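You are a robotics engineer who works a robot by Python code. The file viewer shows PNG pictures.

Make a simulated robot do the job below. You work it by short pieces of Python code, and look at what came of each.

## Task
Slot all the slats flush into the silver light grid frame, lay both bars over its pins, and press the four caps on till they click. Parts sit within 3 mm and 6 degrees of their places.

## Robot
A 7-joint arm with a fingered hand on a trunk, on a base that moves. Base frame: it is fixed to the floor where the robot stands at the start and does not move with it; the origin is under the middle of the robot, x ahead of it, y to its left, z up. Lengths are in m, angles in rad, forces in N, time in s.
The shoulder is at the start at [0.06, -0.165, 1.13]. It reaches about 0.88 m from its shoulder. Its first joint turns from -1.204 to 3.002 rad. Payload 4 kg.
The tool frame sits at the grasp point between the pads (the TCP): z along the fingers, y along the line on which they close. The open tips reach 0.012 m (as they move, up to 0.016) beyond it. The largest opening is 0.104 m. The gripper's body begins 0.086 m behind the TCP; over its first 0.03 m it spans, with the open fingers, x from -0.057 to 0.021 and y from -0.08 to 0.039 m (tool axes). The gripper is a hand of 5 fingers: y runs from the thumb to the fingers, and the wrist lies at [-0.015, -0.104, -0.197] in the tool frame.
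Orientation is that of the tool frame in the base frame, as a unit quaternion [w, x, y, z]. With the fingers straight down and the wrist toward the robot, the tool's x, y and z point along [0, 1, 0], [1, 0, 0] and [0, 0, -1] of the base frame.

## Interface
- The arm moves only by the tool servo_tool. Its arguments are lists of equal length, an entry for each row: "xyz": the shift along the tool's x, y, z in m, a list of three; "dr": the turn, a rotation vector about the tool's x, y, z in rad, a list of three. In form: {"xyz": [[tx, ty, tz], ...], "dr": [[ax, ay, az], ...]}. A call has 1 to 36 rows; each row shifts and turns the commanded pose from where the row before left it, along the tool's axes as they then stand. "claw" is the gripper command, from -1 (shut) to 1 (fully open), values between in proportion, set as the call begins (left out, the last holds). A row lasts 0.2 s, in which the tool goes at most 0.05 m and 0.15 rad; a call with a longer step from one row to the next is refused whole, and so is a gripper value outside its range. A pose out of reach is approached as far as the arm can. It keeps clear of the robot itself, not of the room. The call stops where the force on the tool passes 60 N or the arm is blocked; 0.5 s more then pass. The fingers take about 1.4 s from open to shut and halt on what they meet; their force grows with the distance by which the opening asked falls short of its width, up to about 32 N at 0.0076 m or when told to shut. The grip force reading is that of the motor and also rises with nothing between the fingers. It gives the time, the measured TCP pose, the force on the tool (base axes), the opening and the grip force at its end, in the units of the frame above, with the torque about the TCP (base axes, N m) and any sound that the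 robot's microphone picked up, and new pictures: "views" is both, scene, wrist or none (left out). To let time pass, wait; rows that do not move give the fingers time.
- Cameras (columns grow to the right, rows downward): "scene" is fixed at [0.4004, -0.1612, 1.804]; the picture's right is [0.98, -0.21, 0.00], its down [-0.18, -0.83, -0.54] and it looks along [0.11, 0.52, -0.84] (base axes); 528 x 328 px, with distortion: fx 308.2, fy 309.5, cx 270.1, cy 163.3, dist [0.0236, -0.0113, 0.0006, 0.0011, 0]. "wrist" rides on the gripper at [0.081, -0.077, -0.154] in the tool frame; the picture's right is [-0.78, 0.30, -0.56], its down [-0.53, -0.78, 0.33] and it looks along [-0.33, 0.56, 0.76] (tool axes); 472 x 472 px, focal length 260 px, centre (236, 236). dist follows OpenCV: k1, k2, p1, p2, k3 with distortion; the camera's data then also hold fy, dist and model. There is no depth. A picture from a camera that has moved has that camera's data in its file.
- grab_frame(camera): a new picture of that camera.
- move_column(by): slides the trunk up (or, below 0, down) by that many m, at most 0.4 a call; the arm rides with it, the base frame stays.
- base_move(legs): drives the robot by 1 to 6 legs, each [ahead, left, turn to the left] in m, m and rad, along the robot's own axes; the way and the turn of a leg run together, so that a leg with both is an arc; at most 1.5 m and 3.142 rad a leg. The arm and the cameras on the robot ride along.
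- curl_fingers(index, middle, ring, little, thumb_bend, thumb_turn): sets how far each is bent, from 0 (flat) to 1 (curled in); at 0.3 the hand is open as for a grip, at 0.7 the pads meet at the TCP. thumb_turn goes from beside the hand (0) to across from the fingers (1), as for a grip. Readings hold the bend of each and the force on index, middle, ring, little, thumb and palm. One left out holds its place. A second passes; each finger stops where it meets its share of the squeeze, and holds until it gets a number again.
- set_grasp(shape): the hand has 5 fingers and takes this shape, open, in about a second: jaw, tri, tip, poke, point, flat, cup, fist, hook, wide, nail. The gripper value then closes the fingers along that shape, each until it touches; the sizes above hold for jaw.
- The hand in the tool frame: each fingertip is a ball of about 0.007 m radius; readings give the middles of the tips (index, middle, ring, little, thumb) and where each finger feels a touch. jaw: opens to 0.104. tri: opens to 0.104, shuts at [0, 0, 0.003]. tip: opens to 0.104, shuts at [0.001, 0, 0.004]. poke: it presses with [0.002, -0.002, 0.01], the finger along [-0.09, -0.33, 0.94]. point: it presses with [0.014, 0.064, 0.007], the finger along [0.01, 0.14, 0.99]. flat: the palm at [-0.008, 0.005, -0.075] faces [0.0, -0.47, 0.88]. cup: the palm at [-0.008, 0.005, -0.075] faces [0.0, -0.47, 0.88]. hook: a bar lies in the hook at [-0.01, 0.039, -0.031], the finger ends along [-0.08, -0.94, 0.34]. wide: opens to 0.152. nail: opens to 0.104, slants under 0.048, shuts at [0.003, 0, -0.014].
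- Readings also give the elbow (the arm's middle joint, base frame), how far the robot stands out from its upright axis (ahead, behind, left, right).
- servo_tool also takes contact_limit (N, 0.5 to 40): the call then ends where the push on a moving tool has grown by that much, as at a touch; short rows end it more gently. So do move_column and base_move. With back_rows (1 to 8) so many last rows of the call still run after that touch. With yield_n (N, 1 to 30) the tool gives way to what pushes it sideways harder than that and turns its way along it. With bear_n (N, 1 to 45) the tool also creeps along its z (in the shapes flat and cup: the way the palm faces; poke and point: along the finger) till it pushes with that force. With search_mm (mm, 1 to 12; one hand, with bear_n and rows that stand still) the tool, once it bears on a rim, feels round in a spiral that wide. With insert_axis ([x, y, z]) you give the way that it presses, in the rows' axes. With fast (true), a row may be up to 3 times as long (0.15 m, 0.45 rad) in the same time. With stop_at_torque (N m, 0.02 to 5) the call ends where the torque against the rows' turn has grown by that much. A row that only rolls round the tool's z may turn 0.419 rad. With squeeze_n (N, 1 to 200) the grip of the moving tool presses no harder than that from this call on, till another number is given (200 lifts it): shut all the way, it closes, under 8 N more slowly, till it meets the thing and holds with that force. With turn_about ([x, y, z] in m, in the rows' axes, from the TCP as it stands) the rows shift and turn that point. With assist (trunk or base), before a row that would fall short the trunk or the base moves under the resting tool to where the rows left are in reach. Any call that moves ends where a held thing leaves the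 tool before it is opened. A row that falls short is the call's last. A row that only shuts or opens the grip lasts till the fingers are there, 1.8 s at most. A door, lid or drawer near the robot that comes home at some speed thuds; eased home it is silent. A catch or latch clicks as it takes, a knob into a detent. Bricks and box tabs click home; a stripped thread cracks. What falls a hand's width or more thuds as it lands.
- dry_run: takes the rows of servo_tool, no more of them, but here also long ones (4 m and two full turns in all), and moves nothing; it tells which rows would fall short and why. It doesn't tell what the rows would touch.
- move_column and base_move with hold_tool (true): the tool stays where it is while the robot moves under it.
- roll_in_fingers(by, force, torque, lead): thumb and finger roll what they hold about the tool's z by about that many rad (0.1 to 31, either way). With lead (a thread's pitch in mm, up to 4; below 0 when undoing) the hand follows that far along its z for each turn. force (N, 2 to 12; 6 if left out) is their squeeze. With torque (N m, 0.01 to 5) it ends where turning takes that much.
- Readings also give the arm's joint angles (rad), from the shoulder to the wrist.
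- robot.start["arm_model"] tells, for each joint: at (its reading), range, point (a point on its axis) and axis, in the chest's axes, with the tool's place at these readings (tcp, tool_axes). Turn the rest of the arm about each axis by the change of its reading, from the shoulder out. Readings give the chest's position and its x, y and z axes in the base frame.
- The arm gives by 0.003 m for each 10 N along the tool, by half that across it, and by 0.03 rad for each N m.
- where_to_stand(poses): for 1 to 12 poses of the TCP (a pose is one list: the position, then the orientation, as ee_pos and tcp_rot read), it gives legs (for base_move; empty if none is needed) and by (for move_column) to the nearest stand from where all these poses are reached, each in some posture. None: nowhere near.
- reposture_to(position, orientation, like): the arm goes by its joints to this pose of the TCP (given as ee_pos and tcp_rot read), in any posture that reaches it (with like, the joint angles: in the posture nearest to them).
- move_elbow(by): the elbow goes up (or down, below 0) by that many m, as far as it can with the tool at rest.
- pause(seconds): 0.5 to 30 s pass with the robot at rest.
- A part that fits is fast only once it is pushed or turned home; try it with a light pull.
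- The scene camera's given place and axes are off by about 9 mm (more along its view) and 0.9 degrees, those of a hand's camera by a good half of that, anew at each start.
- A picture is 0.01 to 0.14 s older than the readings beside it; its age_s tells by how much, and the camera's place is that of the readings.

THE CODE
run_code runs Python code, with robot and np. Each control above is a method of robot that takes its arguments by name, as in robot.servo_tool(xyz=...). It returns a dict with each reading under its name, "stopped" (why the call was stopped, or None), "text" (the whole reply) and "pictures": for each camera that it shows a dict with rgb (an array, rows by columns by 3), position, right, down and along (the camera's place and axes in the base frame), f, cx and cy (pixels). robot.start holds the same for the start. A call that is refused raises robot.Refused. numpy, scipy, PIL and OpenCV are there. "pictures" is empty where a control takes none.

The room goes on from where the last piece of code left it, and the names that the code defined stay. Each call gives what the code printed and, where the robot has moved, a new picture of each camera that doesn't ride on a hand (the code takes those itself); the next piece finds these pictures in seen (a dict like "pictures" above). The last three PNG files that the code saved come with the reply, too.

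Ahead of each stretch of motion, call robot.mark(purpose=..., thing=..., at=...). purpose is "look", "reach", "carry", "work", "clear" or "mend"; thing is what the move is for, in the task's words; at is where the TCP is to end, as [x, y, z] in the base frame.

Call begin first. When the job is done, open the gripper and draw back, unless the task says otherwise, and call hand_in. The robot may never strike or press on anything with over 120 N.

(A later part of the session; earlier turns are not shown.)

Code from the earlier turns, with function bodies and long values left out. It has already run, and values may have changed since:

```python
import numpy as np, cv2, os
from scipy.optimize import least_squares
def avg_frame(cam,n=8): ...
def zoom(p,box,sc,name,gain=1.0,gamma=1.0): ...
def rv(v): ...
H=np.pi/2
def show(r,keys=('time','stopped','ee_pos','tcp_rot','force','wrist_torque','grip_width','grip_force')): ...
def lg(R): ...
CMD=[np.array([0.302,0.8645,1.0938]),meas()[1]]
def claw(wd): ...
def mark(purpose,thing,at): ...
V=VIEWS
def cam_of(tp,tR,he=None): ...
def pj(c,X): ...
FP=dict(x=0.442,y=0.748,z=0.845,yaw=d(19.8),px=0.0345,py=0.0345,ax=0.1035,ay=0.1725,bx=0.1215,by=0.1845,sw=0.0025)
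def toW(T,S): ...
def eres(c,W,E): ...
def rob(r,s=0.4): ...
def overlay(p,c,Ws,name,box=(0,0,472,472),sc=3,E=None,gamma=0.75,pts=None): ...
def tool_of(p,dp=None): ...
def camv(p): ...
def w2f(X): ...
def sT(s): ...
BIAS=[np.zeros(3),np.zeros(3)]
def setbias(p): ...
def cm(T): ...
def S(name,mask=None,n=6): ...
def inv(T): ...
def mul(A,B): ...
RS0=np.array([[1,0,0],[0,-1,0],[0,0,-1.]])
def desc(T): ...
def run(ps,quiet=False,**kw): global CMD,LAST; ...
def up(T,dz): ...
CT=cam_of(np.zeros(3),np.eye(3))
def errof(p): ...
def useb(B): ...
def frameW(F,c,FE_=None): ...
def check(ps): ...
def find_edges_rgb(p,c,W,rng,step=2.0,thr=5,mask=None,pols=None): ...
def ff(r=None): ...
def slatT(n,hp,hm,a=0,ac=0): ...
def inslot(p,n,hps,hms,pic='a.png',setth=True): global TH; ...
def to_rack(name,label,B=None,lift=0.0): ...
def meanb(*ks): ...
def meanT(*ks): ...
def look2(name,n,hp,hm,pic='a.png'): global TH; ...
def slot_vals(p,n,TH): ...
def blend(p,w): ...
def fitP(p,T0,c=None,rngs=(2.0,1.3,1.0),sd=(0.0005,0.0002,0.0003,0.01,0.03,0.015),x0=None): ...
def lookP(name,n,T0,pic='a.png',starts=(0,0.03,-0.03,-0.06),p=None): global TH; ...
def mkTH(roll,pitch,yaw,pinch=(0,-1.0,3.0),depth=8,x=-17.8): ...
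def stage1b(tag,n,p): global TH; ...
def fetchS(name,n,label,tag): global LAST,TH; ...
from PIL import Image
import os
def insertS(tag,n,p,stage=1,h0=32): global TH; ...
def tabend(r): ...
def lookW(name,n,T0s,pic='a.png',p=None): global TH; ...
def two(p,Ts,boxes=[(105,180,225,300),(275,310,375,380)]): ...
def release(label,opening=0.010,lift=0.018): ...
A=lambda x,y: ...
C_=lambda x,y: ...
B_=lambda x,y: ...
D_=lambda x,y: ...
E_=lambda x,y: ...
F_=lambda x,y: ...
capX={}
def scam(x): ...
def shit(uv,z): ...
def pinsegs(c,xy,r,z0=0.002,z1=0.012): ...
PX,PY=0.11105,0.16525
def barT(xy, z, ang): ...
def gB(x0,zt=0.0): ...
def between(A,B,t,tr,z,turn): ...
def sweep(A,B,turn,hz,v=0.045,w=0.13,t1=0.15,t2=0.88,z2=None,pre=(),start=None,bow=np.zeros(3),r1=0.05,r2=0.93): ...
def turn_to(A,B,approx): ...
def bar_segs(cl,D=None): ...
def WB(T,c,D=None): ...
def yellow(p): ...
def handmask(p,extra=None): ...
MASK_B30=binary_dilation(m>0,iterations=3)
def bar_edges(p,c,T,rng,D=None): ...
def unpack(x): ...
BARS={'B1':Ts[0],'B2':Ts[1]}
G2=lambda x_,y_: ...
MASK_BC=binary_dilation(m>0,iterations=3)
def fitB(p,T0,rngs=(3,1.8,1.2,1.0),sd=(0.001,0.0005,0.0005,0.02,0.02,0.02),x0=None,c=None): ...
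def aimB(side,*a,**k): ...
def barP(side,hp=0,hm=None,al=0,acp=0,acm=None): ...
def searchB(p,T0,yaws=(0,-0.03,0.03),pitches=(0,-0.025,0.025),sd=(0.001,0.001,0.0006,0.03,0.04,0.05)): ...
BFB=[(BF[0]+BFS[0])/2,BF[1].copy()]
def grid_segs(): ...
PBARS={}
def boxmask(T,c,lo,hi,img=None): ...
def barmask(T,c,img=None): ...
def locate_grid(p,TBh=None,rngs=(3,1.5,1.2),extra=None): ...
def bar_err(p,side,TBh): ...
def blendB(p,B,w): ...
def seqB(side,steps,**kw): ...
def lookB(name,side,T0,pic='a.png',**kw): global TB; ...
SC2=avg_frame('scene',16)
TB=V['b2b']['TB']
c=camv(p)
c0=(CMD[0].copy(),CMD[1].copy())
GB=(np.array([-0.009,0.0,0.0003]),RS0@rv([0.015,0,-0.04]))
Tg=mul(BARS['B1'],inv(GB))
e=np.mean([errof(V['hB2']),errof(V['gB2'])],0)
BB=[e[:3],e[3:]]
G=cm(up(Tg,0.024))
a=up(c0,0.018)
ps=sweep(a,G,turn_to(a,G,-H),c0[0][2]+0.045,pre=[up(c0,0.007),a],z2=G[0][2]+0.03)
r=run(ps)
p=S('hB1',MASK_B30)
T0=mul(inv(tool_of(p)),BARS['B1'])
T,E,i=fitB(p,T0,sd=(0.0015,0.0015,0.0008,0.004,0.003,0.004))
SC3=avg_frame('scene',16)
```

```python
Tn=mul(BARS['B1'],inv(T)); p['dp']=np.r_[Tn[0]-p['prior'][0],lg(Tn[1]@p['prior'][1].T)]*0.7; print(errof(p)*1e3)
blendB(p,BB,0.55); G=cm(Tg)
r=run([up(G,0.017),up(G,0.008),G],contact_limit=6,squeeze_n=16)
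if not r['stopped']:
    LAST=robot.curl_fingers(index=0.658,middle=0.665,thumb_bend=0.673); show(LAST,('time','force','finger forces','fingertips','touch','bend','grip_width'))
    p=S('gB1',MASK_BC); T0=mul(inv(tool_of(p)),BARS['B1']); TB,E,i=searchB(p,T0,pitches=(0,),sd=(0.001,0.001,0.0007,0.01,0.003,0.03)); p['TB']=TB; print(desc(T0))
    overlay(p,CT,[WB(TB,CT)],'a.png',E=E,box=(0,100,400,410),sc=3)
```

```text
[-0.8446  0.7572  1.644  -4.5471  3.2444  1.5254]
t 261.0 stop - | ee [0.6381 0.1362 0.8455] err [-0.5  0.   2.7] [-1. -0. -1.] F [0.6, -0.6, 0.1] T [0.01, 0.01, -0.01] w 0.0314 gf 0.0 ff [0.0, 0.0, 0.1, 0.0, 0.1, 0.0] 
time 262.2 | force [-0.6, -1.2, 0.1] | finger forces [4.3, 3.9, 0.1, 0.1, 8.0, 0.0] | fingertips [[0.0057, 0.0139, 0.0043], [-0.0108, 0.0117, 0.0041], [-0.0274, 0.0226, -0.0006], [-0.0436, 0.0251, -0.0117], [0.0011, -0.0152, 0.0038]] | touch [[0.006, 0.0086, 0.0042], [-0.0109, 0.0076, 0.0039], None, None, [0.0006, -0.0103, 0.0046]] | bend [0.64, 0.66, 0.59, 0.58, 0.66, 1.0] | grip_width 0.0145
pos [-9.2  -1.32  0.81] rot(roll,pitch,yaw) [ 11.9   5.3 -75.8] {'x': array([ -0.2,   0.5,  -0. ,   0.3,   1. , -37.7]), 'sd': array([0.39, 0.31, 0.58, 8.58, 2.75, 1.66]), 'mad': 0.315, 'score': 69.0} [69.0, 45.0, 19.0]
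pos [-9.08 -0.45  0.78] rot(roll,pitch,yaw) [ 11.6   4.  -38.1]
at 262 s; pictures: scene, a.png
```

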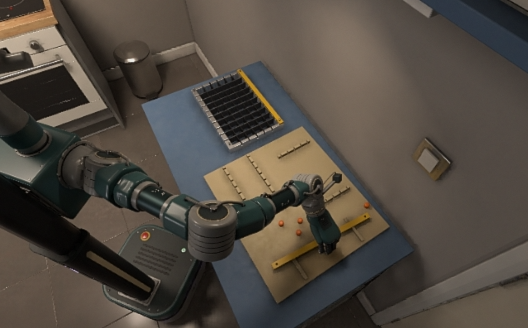

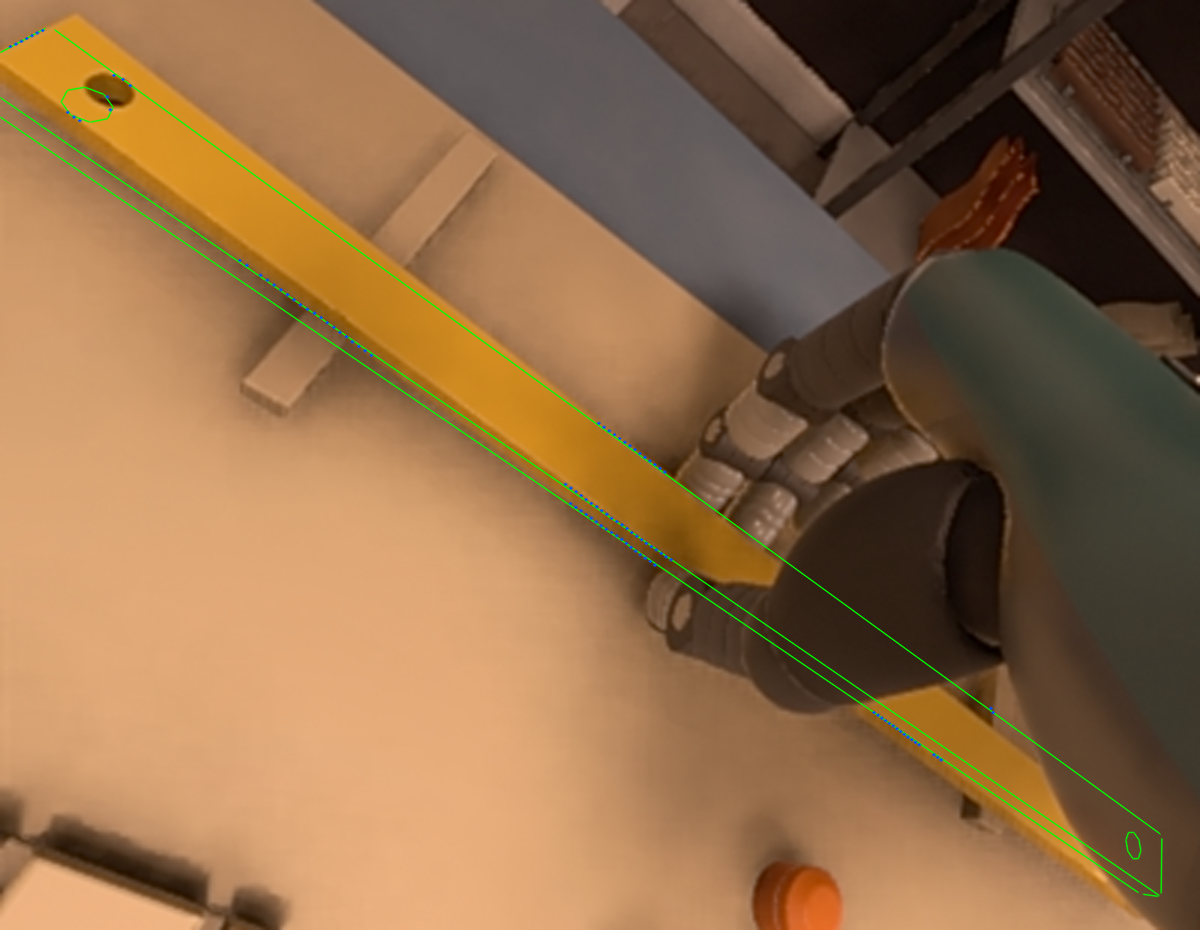

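```python
TB,E,i=searchB(p,T0,pitches=(0,),yaws=(-0.06,-0.08,-0.1),sd=(0.001,0.001,0.0007,0.01,0.003,0.08)); p['TB']=TB
assert i['score']>300
TB=(TB[0],TB[1]@rv([0,-0.035,0.02]))   # expected droop
mark('carry','second bar',aimB(-1,0)[0])
c0=(CMD[0].copy(),CMD[1].copy()); useb(BFB); G=cm(aimB(-1,29,33)); a=up(c0,0.024)
ps=sweep(a,G,turn_to(a,G,H),0.910,pre=[up(c0,0.004),up(c0,0.012),a],z2=0.910,r1=0.10,r2=0.85,v=0.036); print(len(ps),check(ps)[:30])
print(np.array([[*np.round(w2f(T_[0]+T_[1]@[0.18,0,-0.0075])*1e3),*np.round(w2f(T_[0]+T_[1]@[-0.18,0,-0.0075])*1e3)] for T_ in [mul((P[0]+BIAS[0],P[1]),TB) for P in ps]])[[0,1,2,3,4,5,8,-5,-3,-2,-1]])
r=run(ps); print(r['fingertips'],r['joint angles'])
p=S('b1a',MASK_BC); T,E,i=searchB(p,TB,yaws=(-0.03,0,0.03,0.06,0.09,0.12)); p['TB']=T; TB=T
print(locate_grid(p,T)); setbias(p); bar_err(p,-1,T)
c=camv(p); W,use=frameW(FP,c); overlay(p,c,[WB(mul(tool_of(p),T),c),W[use]],'a.png',E=np.r_[E,p['E']],sc=3)
```

```text
pos [-9.06 -2.26  0.86] rot(roll,pitch,yaw) [   3.1    5.5 -113.3] {'x': array([ -0.1,   1.1,  -0.1,  -8.4,   0.8, -75.2]), 'sd': array([0.19, 0.21, 0.37, 4.59, 2.04, 1.05]), 'mad': 0.057, 'score': 540.0} [540.0, 539.0, 132.0]
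23 every row is in reach
fingerti
[[ 156. -645.  -10. -203. -631.  -22.]
 [ 156. -645.   -2. -203. -631.  -14.]
 [ 156. -645.   10. -203. -631.   -2.]
 [ 154. -627.   21. -206. -612.   10.]
 [ 149. -595.   40. -210. -581.   28.]
 [ 144. -548.   51. -215. -564.   40.]
 [ 116. -389.   51. -217. -524.   43.]
 [ -87.   69.   45. -103. -290.   49.]
 [-105.  139.   40. -105. -221.   45.]
 [-109.  166.   33. -109. -194.   37.]
 [-111.  180.   29. -111. -180.   34.]]
t 267.8 stop - | ee [0.3281 0.7149 0.8948] err [-1.9 -0.4  0.6] [ 2.  2. -0.] F [-0.1, 0.2, -0.1] T [0.03, -0.01, -0.04] w 0.0145 gf 8.1 ff [3.5, 4.2, 0.0, 0.0, 7.8, 0.0] 
[[0.0057, 0.0123, 0.0051], [-0.0108, 0.0117, 0.0041], [-0.0274, 0.0226, -0.0006], [-0.0436, 0.0251, -0.0117], [0.0014, -0.0153, 0.004]] [1.101, 0.808, -1.103, 2.042, 0.663, -1.888, 1.52]
pos [-9.81 -3.01 -0.51] rot(roll,pitch,yaw) [-27.6  25.  -92. ] {'x': array([ -1. ,   0.6,   0.9, -31.3,  53.1,   1.8]), 'sd': array([0.22, 0.21, 0.41, 5.82, 2.84, 1.38]), 'mad': 0.102, 'score': 439.0} [439.0, 375.0, 373.0, 348.0, 169.0]
{'n': (198, 330), 'mad': (0.15, 0.22), 'dp': array([-0.8, -0.1,  1. ,  0.8,  0.7, -1.9])}
bias mm [-3.3674 -0.6322  1.8057] mrad [ 2.6704  3.6369 -3.4959]
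  BAR: + hole along -0.47 across 0.94 height 24.99 | - hole along 0.15 across 1.64 height 45.20 | roll -29.9
at 268 s; pictures: scene, a.png
```

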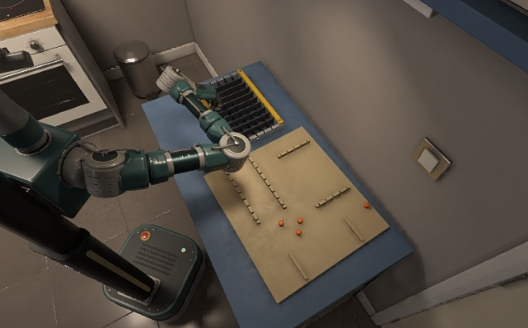

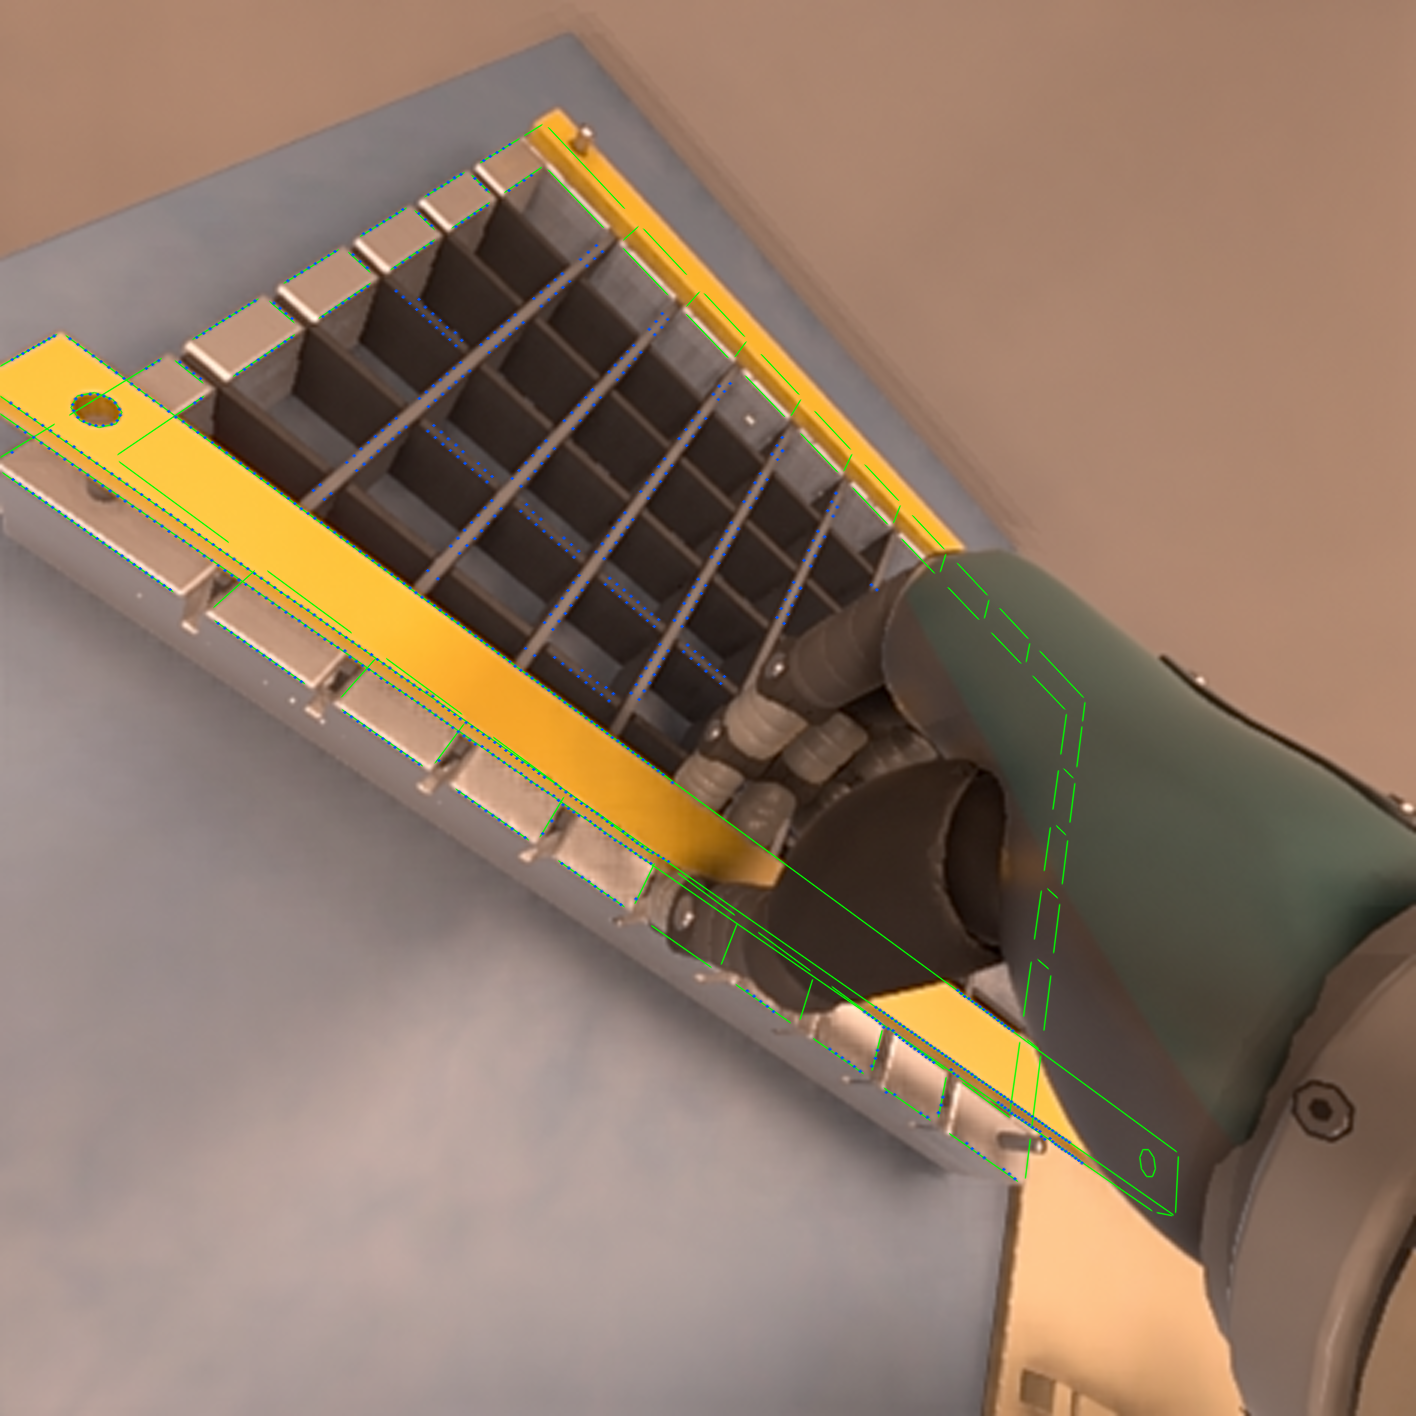

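```python
T1=T; cand=[]
Tg0=V['gB1']['TB']
for sdz in(0.0002,0.0006,0.002):
    res=[fitB(p,(Tg0[0]+[0,0,0.0003],Tg0[1]),x0=[0,0,0,-0.02,a_,0.02],sd=(0.001,0.0006,sdz,0.02,0.06,0.06)) for a_ in(-0.01,0.01,0.03)]; r_=max(res,key=lambda r:r[2]['score']); cand.append(r_); print(desc(r_[0]),r_[2]); bar_err(p,-1,r_[0])
    e=eres(CT,WB(r_[0],CT),r_[1]); E=r_[1]
    print([(i,h,int(m_.sum()),round(float(np.median(e[m_])),2)) for i in range(3) for h,m_ in(('+',(E[:,0]==i)&(E[:,1]>0.75)),('0',(E[:,0]==i)&(E[:,1]>0.5)&(E[:,1]<0.75)),('-',(E[:,0]==i)&(E[:,1]<0.5))) if m_.any()])
overlay(p,CT,[WB(cand[0][0],CT)],'a.png',E=cand[0][1],box=(280,310,380,400),sc=10,gamma=1)
overlay(p,CT,[WB(cand[0][0],CT)],'b.png',E=cand[0][1],box=(0,105,100,195),sc=10,gamma=1)
```

```text
pos [-9.71 -2.34  0.85] rot(roll,pitch,yaw) [-30.8  19.3 -89.2] {'x': array([ -0.7,   0.1,   0.2, -34.7,  11.9,  24. ]), 'sd': array([0.22, 0.1 , 0.19, 5.84, 2.48, 1.21]), 'mad': 0.181, 'score': 429.0}
  BAR: + hole along -0.26 across 0.72 height 24.59 | - hole along 0.24 across 0.50 height 42.88 | roll -32.7
[(0, '+', 57, 0.07), (0, '0', 46, -0.34), (0, '-', 55, -0.01), (1, '+', 57, 0.24), (1, '0', 41, 0.19), (1, '-', 17, 0.28), (2, '+', 55, -0.22), (2, '0', 47, -0.02), (2, '-', 49, -0.05)]
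pos [-9.78 -2.8  -0.09] rot(roll,pitch,yaw) [-28.1  23.2 -91.1] {'x': array([ -0.8,   0.6,   1.1, -32.2,  15.9,  22.1]), 'sd': array([0.22, 0.2 , 0.4 , 5.74, 2.84, 1.37]), 'mad': 0.116, 'score': 435.0}
  BAR: + hole along -0.41 across 0.88 height 24.87 | - hole along 0.18 across 1.28 height 44.48 | roll -30.2
[(0, '+', 57, 0.07), (0, '0', 46, -0.33), (0, '-', 54, -0.0), (1, '+', 57, 0.22), (1, '0', 40, 0.08), (1, '-', 17, 0.15), (2, '+', 56, -0.2), (2, '0', 46, -0.01), (2, '-', 48, -0.03)]
pos [-9.85 -3.28 -1.05] rot(roll,pitch,yaw) [-24.1  27.  -93. ] {'x': array([ -1. ,   1. ,   2. , -28.5,  20. ,  20.2]), 'sd': array([0.22, 0.25, 0.49, 5.74, 3.02, 1.47]), 'mad': 0.079, 'score': 435.0}
  BAR: + hole along -0.56 across 1.06 height 25.18 | - hole along 0.10 across 2.11 height 46.11 | roll -26.5
[(0, '+', 56, 0.07), (0, '0', 45, -0.33), (0, '-', 54, 0.0), (1, '+', 57, 0.15), (1, '0', 39, 0.03), (1, '-', 17, 0.02), (2, '+', 56, -0.15), (2, '0', 46, 0.02), (2, '-', 46, 0.01)]
at 268 s; pictures: a.png, b.png
```

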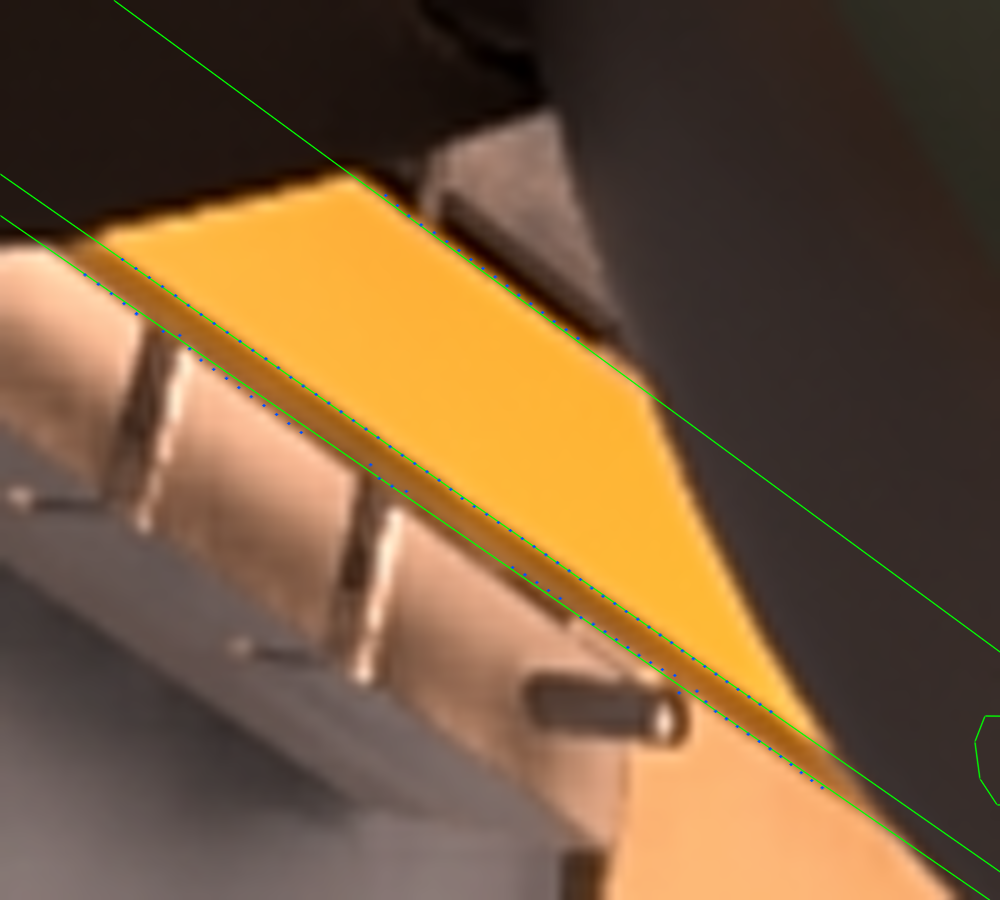

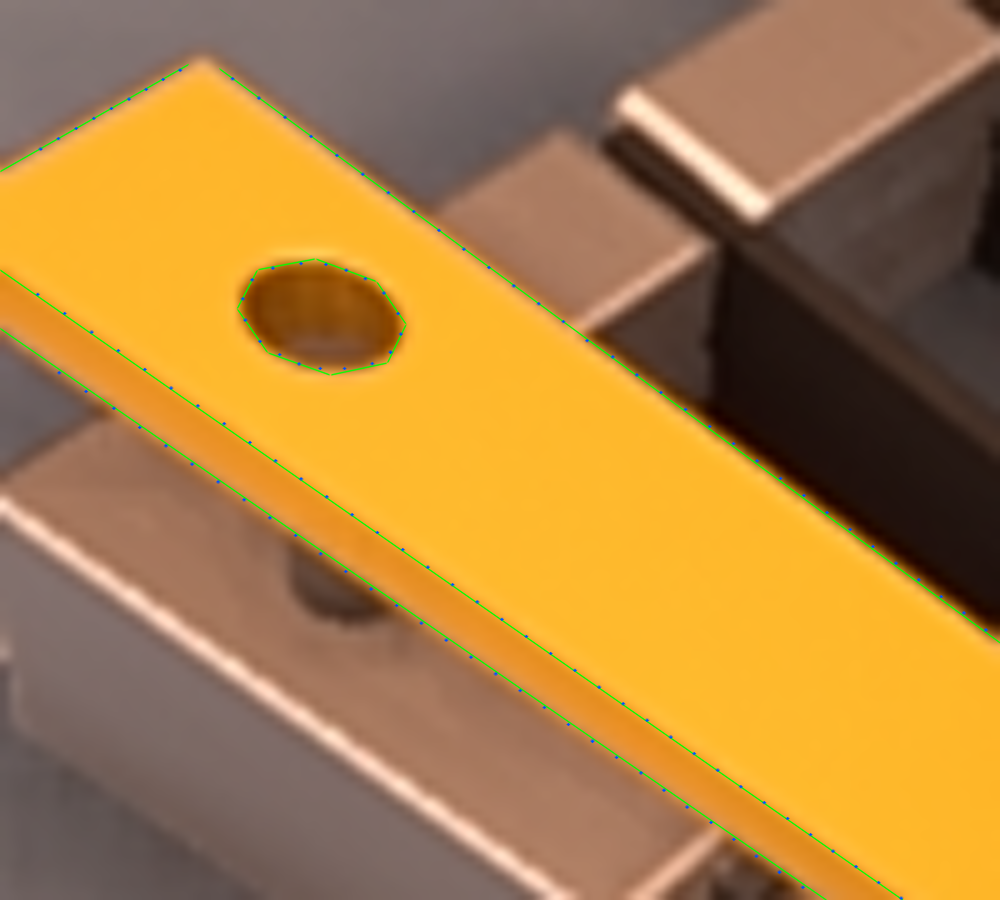

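```python
TB=cand[0][0]; p['TB']=TB; blendB(p,BFB,0.65); F0=np.array([-0.1,0.1,-0.6])
r=seqB(-1,[(22,37),(18,30),(14.5,25.5),(11.5,22.5)],contact_limit=4); print(ff())
p=lookB('b1b',-1,TB,yaws=(0,-0.015,0.015),sd=(0.0005,0.0003,0.00015,0.01,0.04,0.05))
```

```text
t 269.0 stop - | ee [0.3288 0.7152 0.8792] err [-1.8 -0.5  0.6] [ 0. -0.  4.] F [-1.2, 0.6, -0.7] T [-0.01, 0.02, 0.01] w 0.0145 gf 8.3 ff [3.6, 4.3, 0.0, 0.0, 7.8, 0.0] 
[-0.9  0.8 -0.1]
pos [-9.92 -2.39  0.71] rot(roll,pitch,yaw) [-37.6  23.3 -86.1] {'x': array([-0.2,  0. ,  0.1, -7. ,  3.7,  3.1]), 'sd': array([0.19, 0.07, 0.14, 5.14, 2.24, 1.04]), 'mad': 0.147, 'score': 433.0} [433.0, 433.0, 433.0, 432.0, 432.0]
   {'n': (198, 381), 'mad': (0.1, 0.22), 'dp': array([-0.3, -1. ,  0.4, -0.2,  1.4, -2.4])}
bias mm [-2.4257 -0.8997  0.5163] mrad [-0.3058 -0.0371  0.5382]
  BAR: + hole along -0.62 across 0.40 height 10.28 | - hole along -0.36 across -1.57 height 23.37 | roll -9.0
at 269 s; pictures: scene, a.png
```

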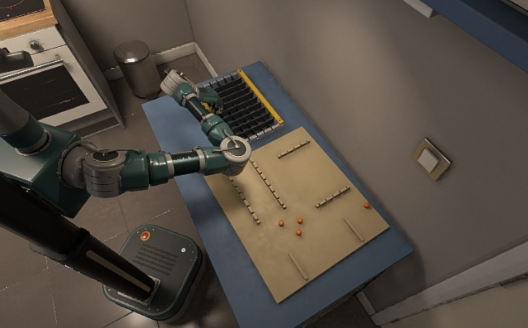

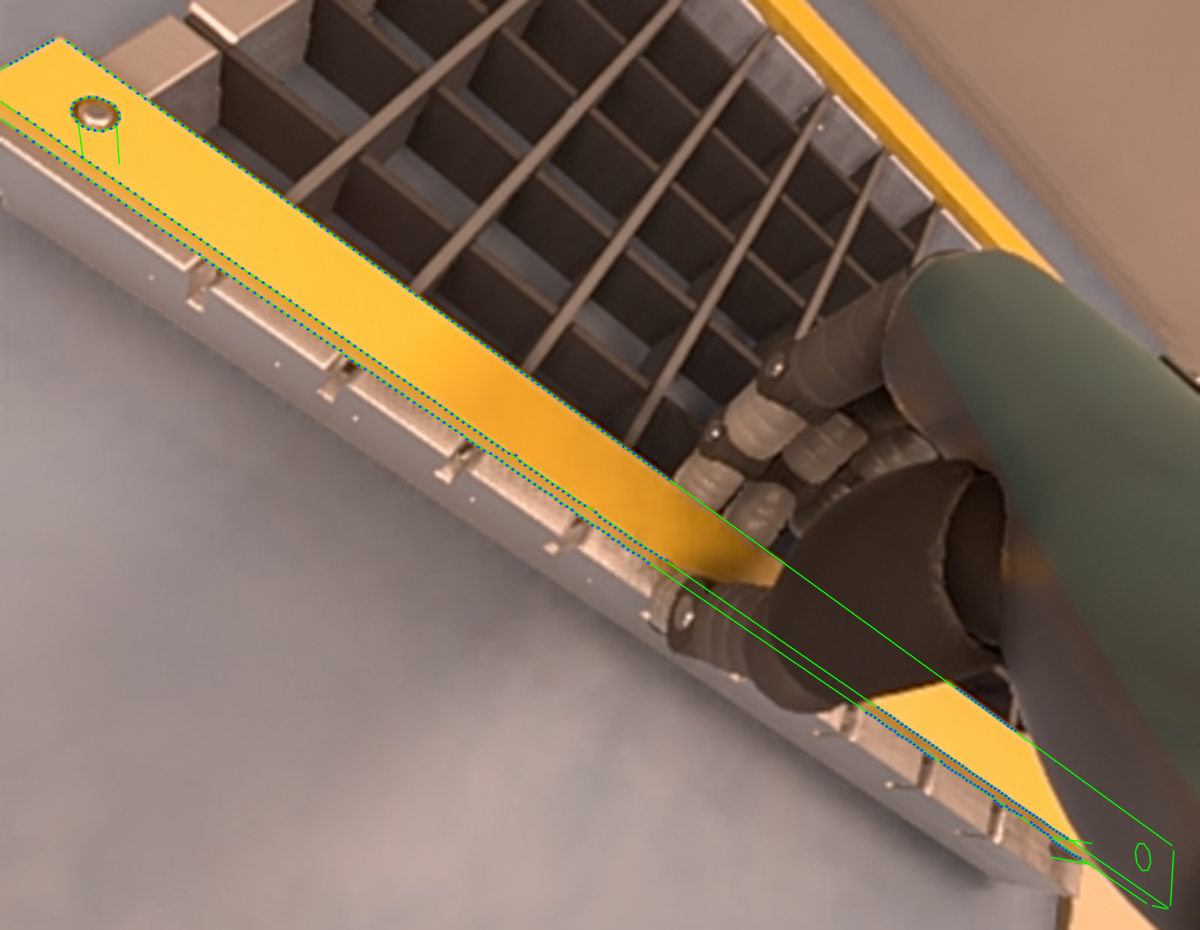

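```python
blendB(p,BFB,0.8)
r=seqB(-1,[(10.5,20.5),(9.8,16),(8.3,11.5),(6,7)],contact_limit=4); print(ff())
Tb=TB
p=lookB('b1c',-1,TB,yaws=(0,-0.015,0.015),pitches=(0,0.025,0.05,-0.025),sd=(0.0003,0.0003,0.00015,0.005,0.04,0.05)); bar_err(p,-1,Tb)
```

```text
t 270.2 stop - | ee [0.328  0.7149 0.8675] err [-2.2 -0.8 -1.2] [-2. -1.  2.] F [0.3, 0.2, -0.2] T [0.01, -0.04, 0.03] w 0.0145 gf 7.8 ff [3.6, 4.3, 0.0, 0.1, 7.8, 0.1] 
[ 0.4 -0.   0.4]
pos [-10.01  -2.51   0.68] rot(roll,pitch,yaw) [-35.5  18.3 -87. ] {'x': array([-0.1,  0.1,  0.1,  2.3, -5. , -1. ]), 'sd': array([0.18, 0.07, 0.14, 3.79, 2.08, 0.95]), 'mad': 0.132, 'score': 413.0} [413.0, 413.0, 413.0, 412.0, 356.0]
   {'n': (109, 452), 'mad': (0.09, 0.18), 'dp': array([-1. , -0.2,  0.8, -0.6,  1.2, -1.3])}
bias mm [-2.6614 -1.1614  0.1744] mrad [-2.7892  0.9603  0.461 ]
  BAR: + hole along -0.24 across 0.28 height 6.22 | - hole along -0.24 across 0.49 height 6.35 | roll 3.7
  BAR: + hole along -0.19 across 0.32 height 5.37 | - hole along -0.18 across 0.20 height 7.14 | roll 1.4
at 270 s; pictures: scene, a.png
```

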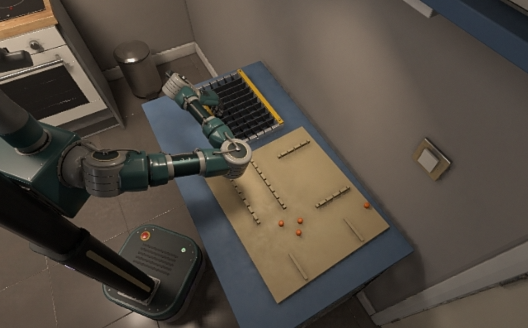

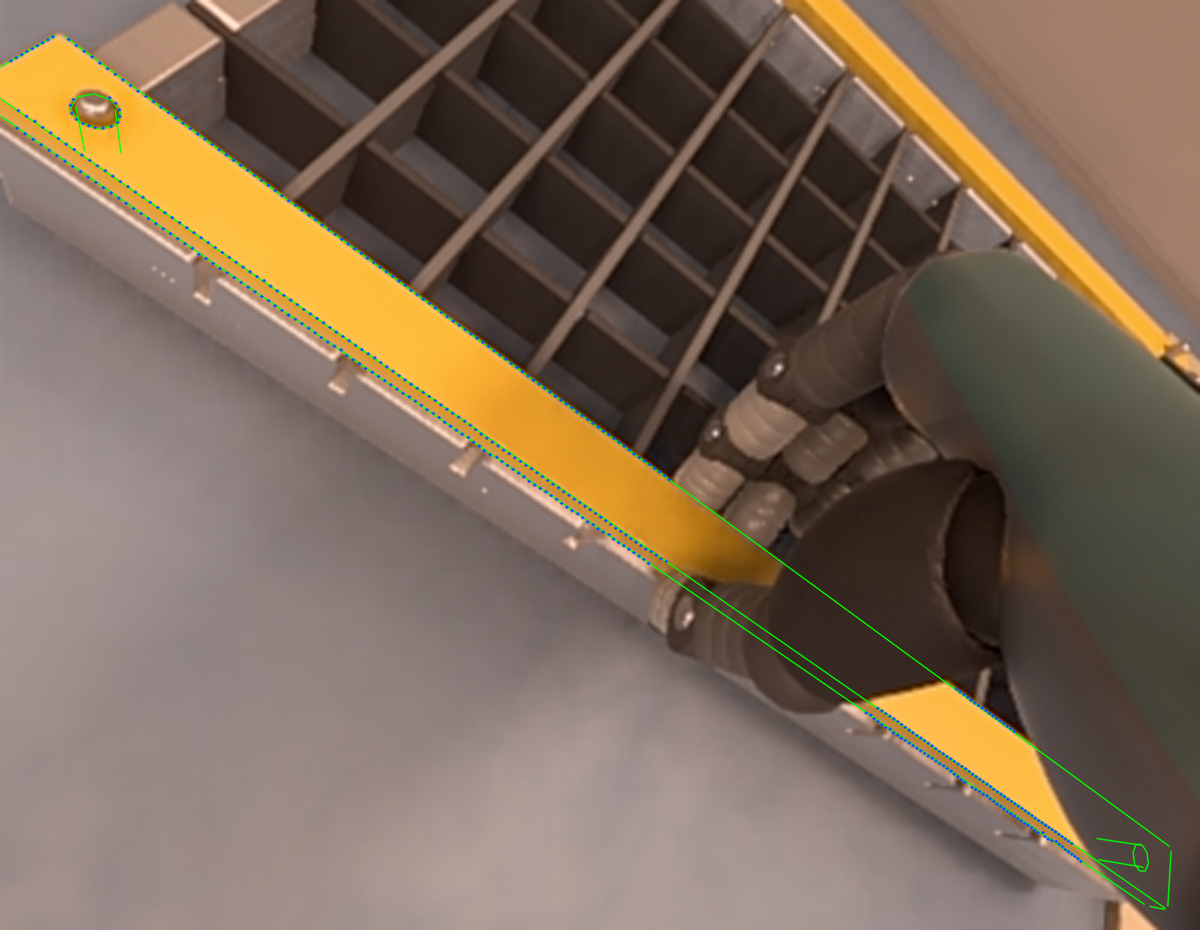

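```python
blendB(p,BFB,0.6)
r=seqB(-1,[(4,4),(2.2,2.2)],contact_limit=3); print(ff(),r['touch'])
c0=(CMD[0].copy(),CMD[1].copy()); mark('clear','second bar',c0[0]+BIAS[0]+[0,0,0.02])
run([c0,c0,c0],claw=claw(0.028))
PBARS[-1]=barP(-1); del BARS['B1']
p=S('b1d',MASK_B30); print(locate_grid(p)); c=camv(p)
Tb=mul(inv(tool_of(p)),barP(-1)); T,E,i=fitB(p,Tb,sd=(0.0004,0.0003,0.002,0.003,0.01,0.002)); print(i); bar_err(p,-1,T)
overlay(p,c,[WB(barP(-1),c)],'a.png',box=(0,100,400,410),sc=3)
```

```text
t 271.6 stop stopped in row 2: the force on the tool changed by as much as was aske | ee [0.3275 0.7158 0.8681] err [-2.9 -0.2  0.2] [-2.  2.  1.] F [-3.0, -1.8, 3.6] T [-0.04, -0.03, -0.02] w 0.0154 gf 8.7 ff [2.3, 7.0, 0.0, 0.0, 8.1, 0.1] 
[-3.4 -0.8  4.2] [[0.0072, 0.0103, 0.0049], [-0.0106, 0.0113, 0.0096], None, None, [-0.0007, -0.0092, 0.0038]]
t 273.5 stop - | ee [0.3287 0.7151 0.8668] err [-1.7 -0.9 -1.1] [-2.  2.  3.] F [1.2, 0.4, 1.3] T [-0.01, -0.04, 0.01] w 0.0309 gf 0.2 ff [0.0, 1.2, 0.1, 0.0, 0.0, 0.0] 
{'n': (113, 444), 'mad': (0.08, 0.2), 'dp': array([-0.7, -0.6,  0.7, -0.6,  1.2, -1.9])}
{'x': array([-0.5,  0.2,  1. , -3.7, -1.7, -1.3]), 'sd': array([0.19, 0.17, 0.39, 2.72, 2.5 , 1.06]), 'mad': 0.114, 'score': 403.0}
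  BAR: + hole along -0.52 across 0.00 height 1.27 | - hole along -0.52 across 0.45 height 0.72 | roll -3.7
at 274 s; pictures: scene, a.png
```

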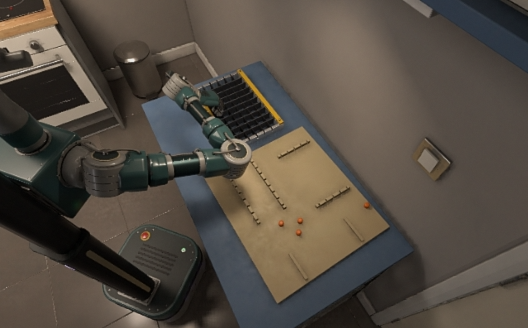

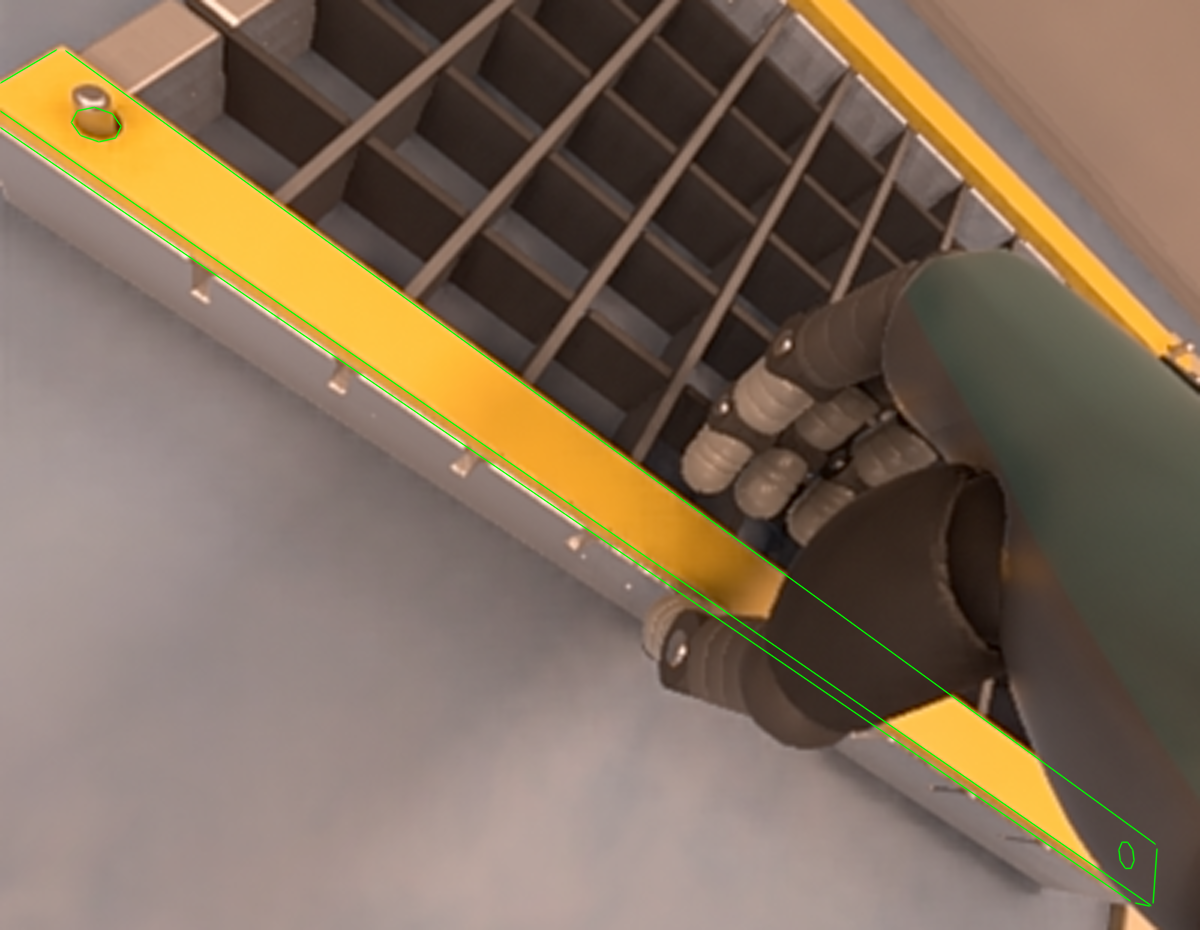

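```python
tiles=[]; im=Image.new('RGB',(480*3,480*2)); j=0; CV=[]
for k in('hS9','hB1','gB1','hB2','w0','w1','w4','w5','hS8','hS7'):
    for nm,X in capX.items():
        c=camv(V[k]); X_=np.array([*X[:2],0.836]); q=pj(c,X_)[0]
        if (X_-c[0])@c[1][:,2]>0.05 and q.min()>8 and q.max()<464 and not V[k]['mask'][int(q[1]),int(q[0])]: CV.append((k,nm,q,np.linalg.norm(X_-c[0]),np.degrees(np.arctan2(c[0][2]-0.836,np.linalg.norm((X_-c[0])[:2])))))
for a in CV: print(a)
for k,nm,q,dd,el in sorted(CV,key=lambda a:a[3])[:6]:
    x0,y0=int(np.clip(q[0]-20,0,432)),int(np.clip(q[1]-20,0,432)); im.paste(Image.fromarray(zoom(V[k],(x0,y0,x0+40,y0+40),12,'t.png',gamma=0.8)),(480*(j%3),480*(j//3))); j+=1
os.remove('t.png'); im.save('a.png')
```

```text
('hS9', 'A', array([212.877 , 364.0614]), np.float64(0.22371214440904916), np.float64(60.001238641914334))
('hS9', 'B', array([259.0991, 428.9919]), np.float64(0.25311920490100753), np.float64(49.94448287718778))
('hB1', 'B', array([203.2433, 430.7175]), np.float64(0.22088717358614823), np.float64(59.13990258405472))
('hB1', 'C', array([246.9877, 397.1588]), np.float64(0.23727940080876936), np.float64(53.04605834317469))
('gB1', 'B', array([221.1413, 441.1059]), np.float64(0.20014095130472206), np.float64(56.22893870657672))
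('gB1', 'C', array([267.2084, 402.6235]), np.float64(0.21769197171232532), np.float64(49.839966038752664))
('w0', 'D', array([ 11.8545, 122.3514]), np.float64(0.5248035316101313), np.float64(52.40995103025746))
('w1', 'A', array([196.4408, 454.1214]), np.float64(0.4852610519006424), np.float64(58.87874696017389))
('w1', 'B', array([227.0509, 417.24  ]), np.float64(0.49950632513747145), np.float64(56.269769993906664))
('w1', 'C', array([233.2882, 446.1687]), np.float64(0.5150972105937294), np.float64(53.754269466680185))
('w4', 'B', array([398.923 , 456.2444]), np.float64(0.5253212775229852), np.float64(28.784475134708227))
('w5', 'B', array([305.1578, 455.159 ]), np.float64(0.30966899469904585), np.float64(41.93891958193164))
('hS8', 'A', array([201.1481, 408.5211]), np.float64(0.2205376804048868), np.float64(61.13690237954402))
('hS7', 'A', array([184.6278, 460.9601]), np.float64(0.21735087203941192), np.float64(60.53014900018408))
at 274 s; pictures: a.png
```

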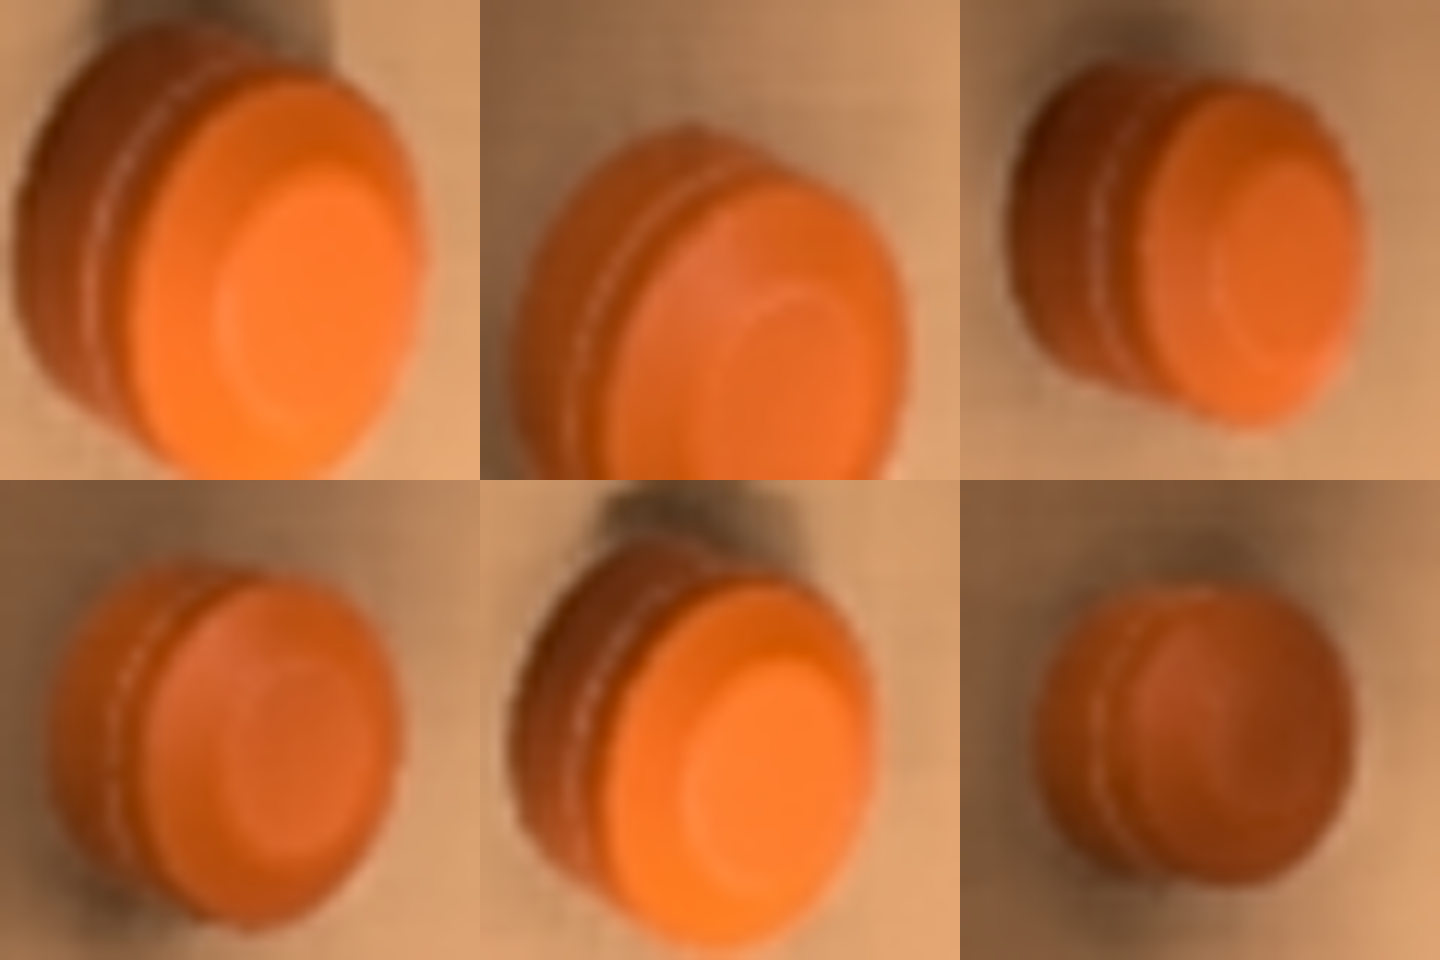

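```python
CD=dict(R=0.009,h1=0.011,h2=0.0135,r2=0.0055)
def cap_segs(cl,D=None,nseg=20,top=True):
    """cap frame: origin at the middle of its underside, z up; cl: camera in that frame"""
    D=D or CD; a0=np.arctan2(cl[1],cl[0]); S_=[]; dh=np.pi/nseg
    def arc(r,z,angs,nz=0,nr=1):
        for m in angs:
            u=np.array([np.cos(m),np.sin(m),0]); t=np.array([-u[1],u[0],0]); o=r*u+[0,0,z]; S_.append([o-dh*r*t,o+dh*r*t,nr*u+[0,0,nz]])
    full=a0+np.arange(nseg)*2*dh
    arc(D['R'],D['h1'],full); arc(D['R'],0,a0+np.arange(-4,5)*2*dh)
    for s in(1,-1):
        m=a0+s*np.arccos(D['R']/np.hypot(cl[0],cl[1])); u=np.array([np.cos(m),np.sin(m),0]); S_.append([D['R']*u+[0,0,0.001],D['R']*u+[0,0,D['h1']-0.001],u])
    if top: arc(D['r2'],D['h2'],full)
    return np.array(S_)
def WC(T,c,D=None,top=True): return toW(T,cap_segs((c[0]-T[0])@T[1],D,top=top))
def cap_edges(p,c,W,rng,thr=3,mask=None):
    # short segments: lengthen them so that the edge finder takes each
    W2=W.copy(); L=np.linalg.norm(pj(c,W[:,1])-pj(c,W[:,0]),axis=1); k=np.maximum(1,2.05/np.maximum(L,0.3))[:,None]; m=(W[:,0]+W[:,1])/2
    W2[:,0]=m+(W[:,0]-m)*k; W2[:,1]=m+(W[:,1]-m)*k
    return find_edges_rgb(p,c,W2,rng,step=2.0,thr=thr,mask=mask)
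obs=[(k,nm) for k,nm,*_ in CV if nm!='D' and k not in('hS7',)]; views=sorted(set(k for k,_ in obs)); names='ABC'
def unp(x):
    D=dict(R=x[0],h1=x[1],h2=x[2],r2=x[3]); Ts={nm:(np.array([x[5+2*j],x[6+2*j],x[4]]),np.eye(3)) for j,nm in enumerate(names)}
    cs={k:cam_of(*tool_of(V[k],V[k]['dp']+x[11+6*j:17+6*j])) for j,k in enumerate(views)}; return D,Ts,cs
x0=np.r_[0.009,0.011,0.0135,0.0055,0.829,np.ravel([capX[nm][:2] for nm in names]),np.zeros(6*len(views))]; x=x0.copy()
sd=np.r_[0.002,0.003,0.003,0.002,0.001,[0.005]*6,np.tile([0.0009]*3+[0.003]*3,len(views))]
# start from colour blobs
from scipy import ndimage as ndi
def orange(p): r=p['rgb']; return (r[...,0]-2.0*r[...,1]*0.85)/(r[...,0]+20)
blobs={}
for k,nm in obs:
    q=[a[2] for a in CV if a[:2]==(k,nm)][0]; lab,_=ndi.label(orange(V[k])>0.1); l=lab[int(q[1]),int(q[0])]; yy,xx=np.nonzero(lab==l); blobs[k,nm]=np.array([xx.mean(),yy.mean()]) if l and len(xx)<2500 else None
def fb(y):
    D,Ts,cs=unp(y); return np.r_[np.concatenate([(pj(cs[k],Ts[nm][0]+[0,0,0.0058])[0]-blobs[k,nm])/0.5 for k,nm in obs if blobs[k,nm] is not None]),(y-x0)/sd]
x=least_squares(fb,x,x_scale=1e-3).x
for rng in(2.5,1.5,1.0):
    D,Ts,cs=unp(x); Es={(k,nm):cap_edges(V[k],cs[k],WC(Ts[nm],cs[k],D),rng) for k,nm in obs}
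    def f(y):
        D,Ts,cs=unp(y); return np.r_[np.concatenate([rob(eres(cs[k],WC(Ts[nm],cs[k],D),E),rng/3)/0.4 for (k,nm),E in Es.items()]),(y-x0)/sd]
    s=least_squares(f,x,x_scale=1e-3,max_nfev=15); x=s.x
D,Ts,cs=unp(x); print({k:round(v*1e3,2) for k,v in D.items()},[np.round(w2f(T[0])*1e3,1) for T in Ts.values()]); print(np.sqrt(np.diag(np.linalg.inv(s.jac.T@s.jac)))[:11]*1e3); print(dict(zip(views,np.round(x[11:].reshape(-1,6)*1e3,1).tolist())))
im=Image.new('RGB',(400*3,400*2))
for j,(k,nm) in enumerate([('gB1','B'),('gB1','C'),('hB1','B'),('hS9','A'),('w5','B'),('w4','B')]):
    q=pj(cs[k],Ts[nm][0]+[0,0,0.006])[0]; x0_,y0_=int(np.clip(q[0]-20,0,432)),int(np.clip(q[1]-20,0,432)); overlay(V[k],cs[k],[WC(Ts[nm],cs[k],D)],'t.png',box=(x0_,y0_,x0_+40,y0_+40),sc=10,E=Es[k,nm]); im.paste(Image.open('t.png'),(400*(j%3),400*(j//3)))
os.remove('t.png'); im.save('a.png')
```

```text
{'R': np.float64(8.29), 'h1': np.float64(12.84), 'h2': np.float64(16.55), 'r2': np.float64(5.36)} [array([-104.8, -523.2,  -25.5]), array([ -45.8, -547.2,  -25.5]), array([ -73. , -578.3,  -25.5])]
[0.0269 0.0925 0.1192 0.0465 0.5324 0.4009 0.4166 0.4124 0.4214 0.4158 0.4584]
{'gB1': [-0.1, -0.7, 0.1, 0.5, 0.7, 0.6], 'hB1': [-0.4, -1.1, 0.4, 0.8, 0.4, 0.3], 'hS8': [0.0, 0.6, 0.3, 0.4, -0.2, 0.4], 'hS9': [-0.0, 0.8, -0.2, 0.4, -0.3, 2.2], 'w1': [0.1, 0.3, -0.1, 0.0, 0.2, 0.1], 'w4': [0.2, 0.3, -0.2, 1.2, 0.0, 0.9], 'w5': [0.3, -0.1, 0.3, -0.2, 0.0, 0.6]}
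at 274 s; pictures: a.png
```

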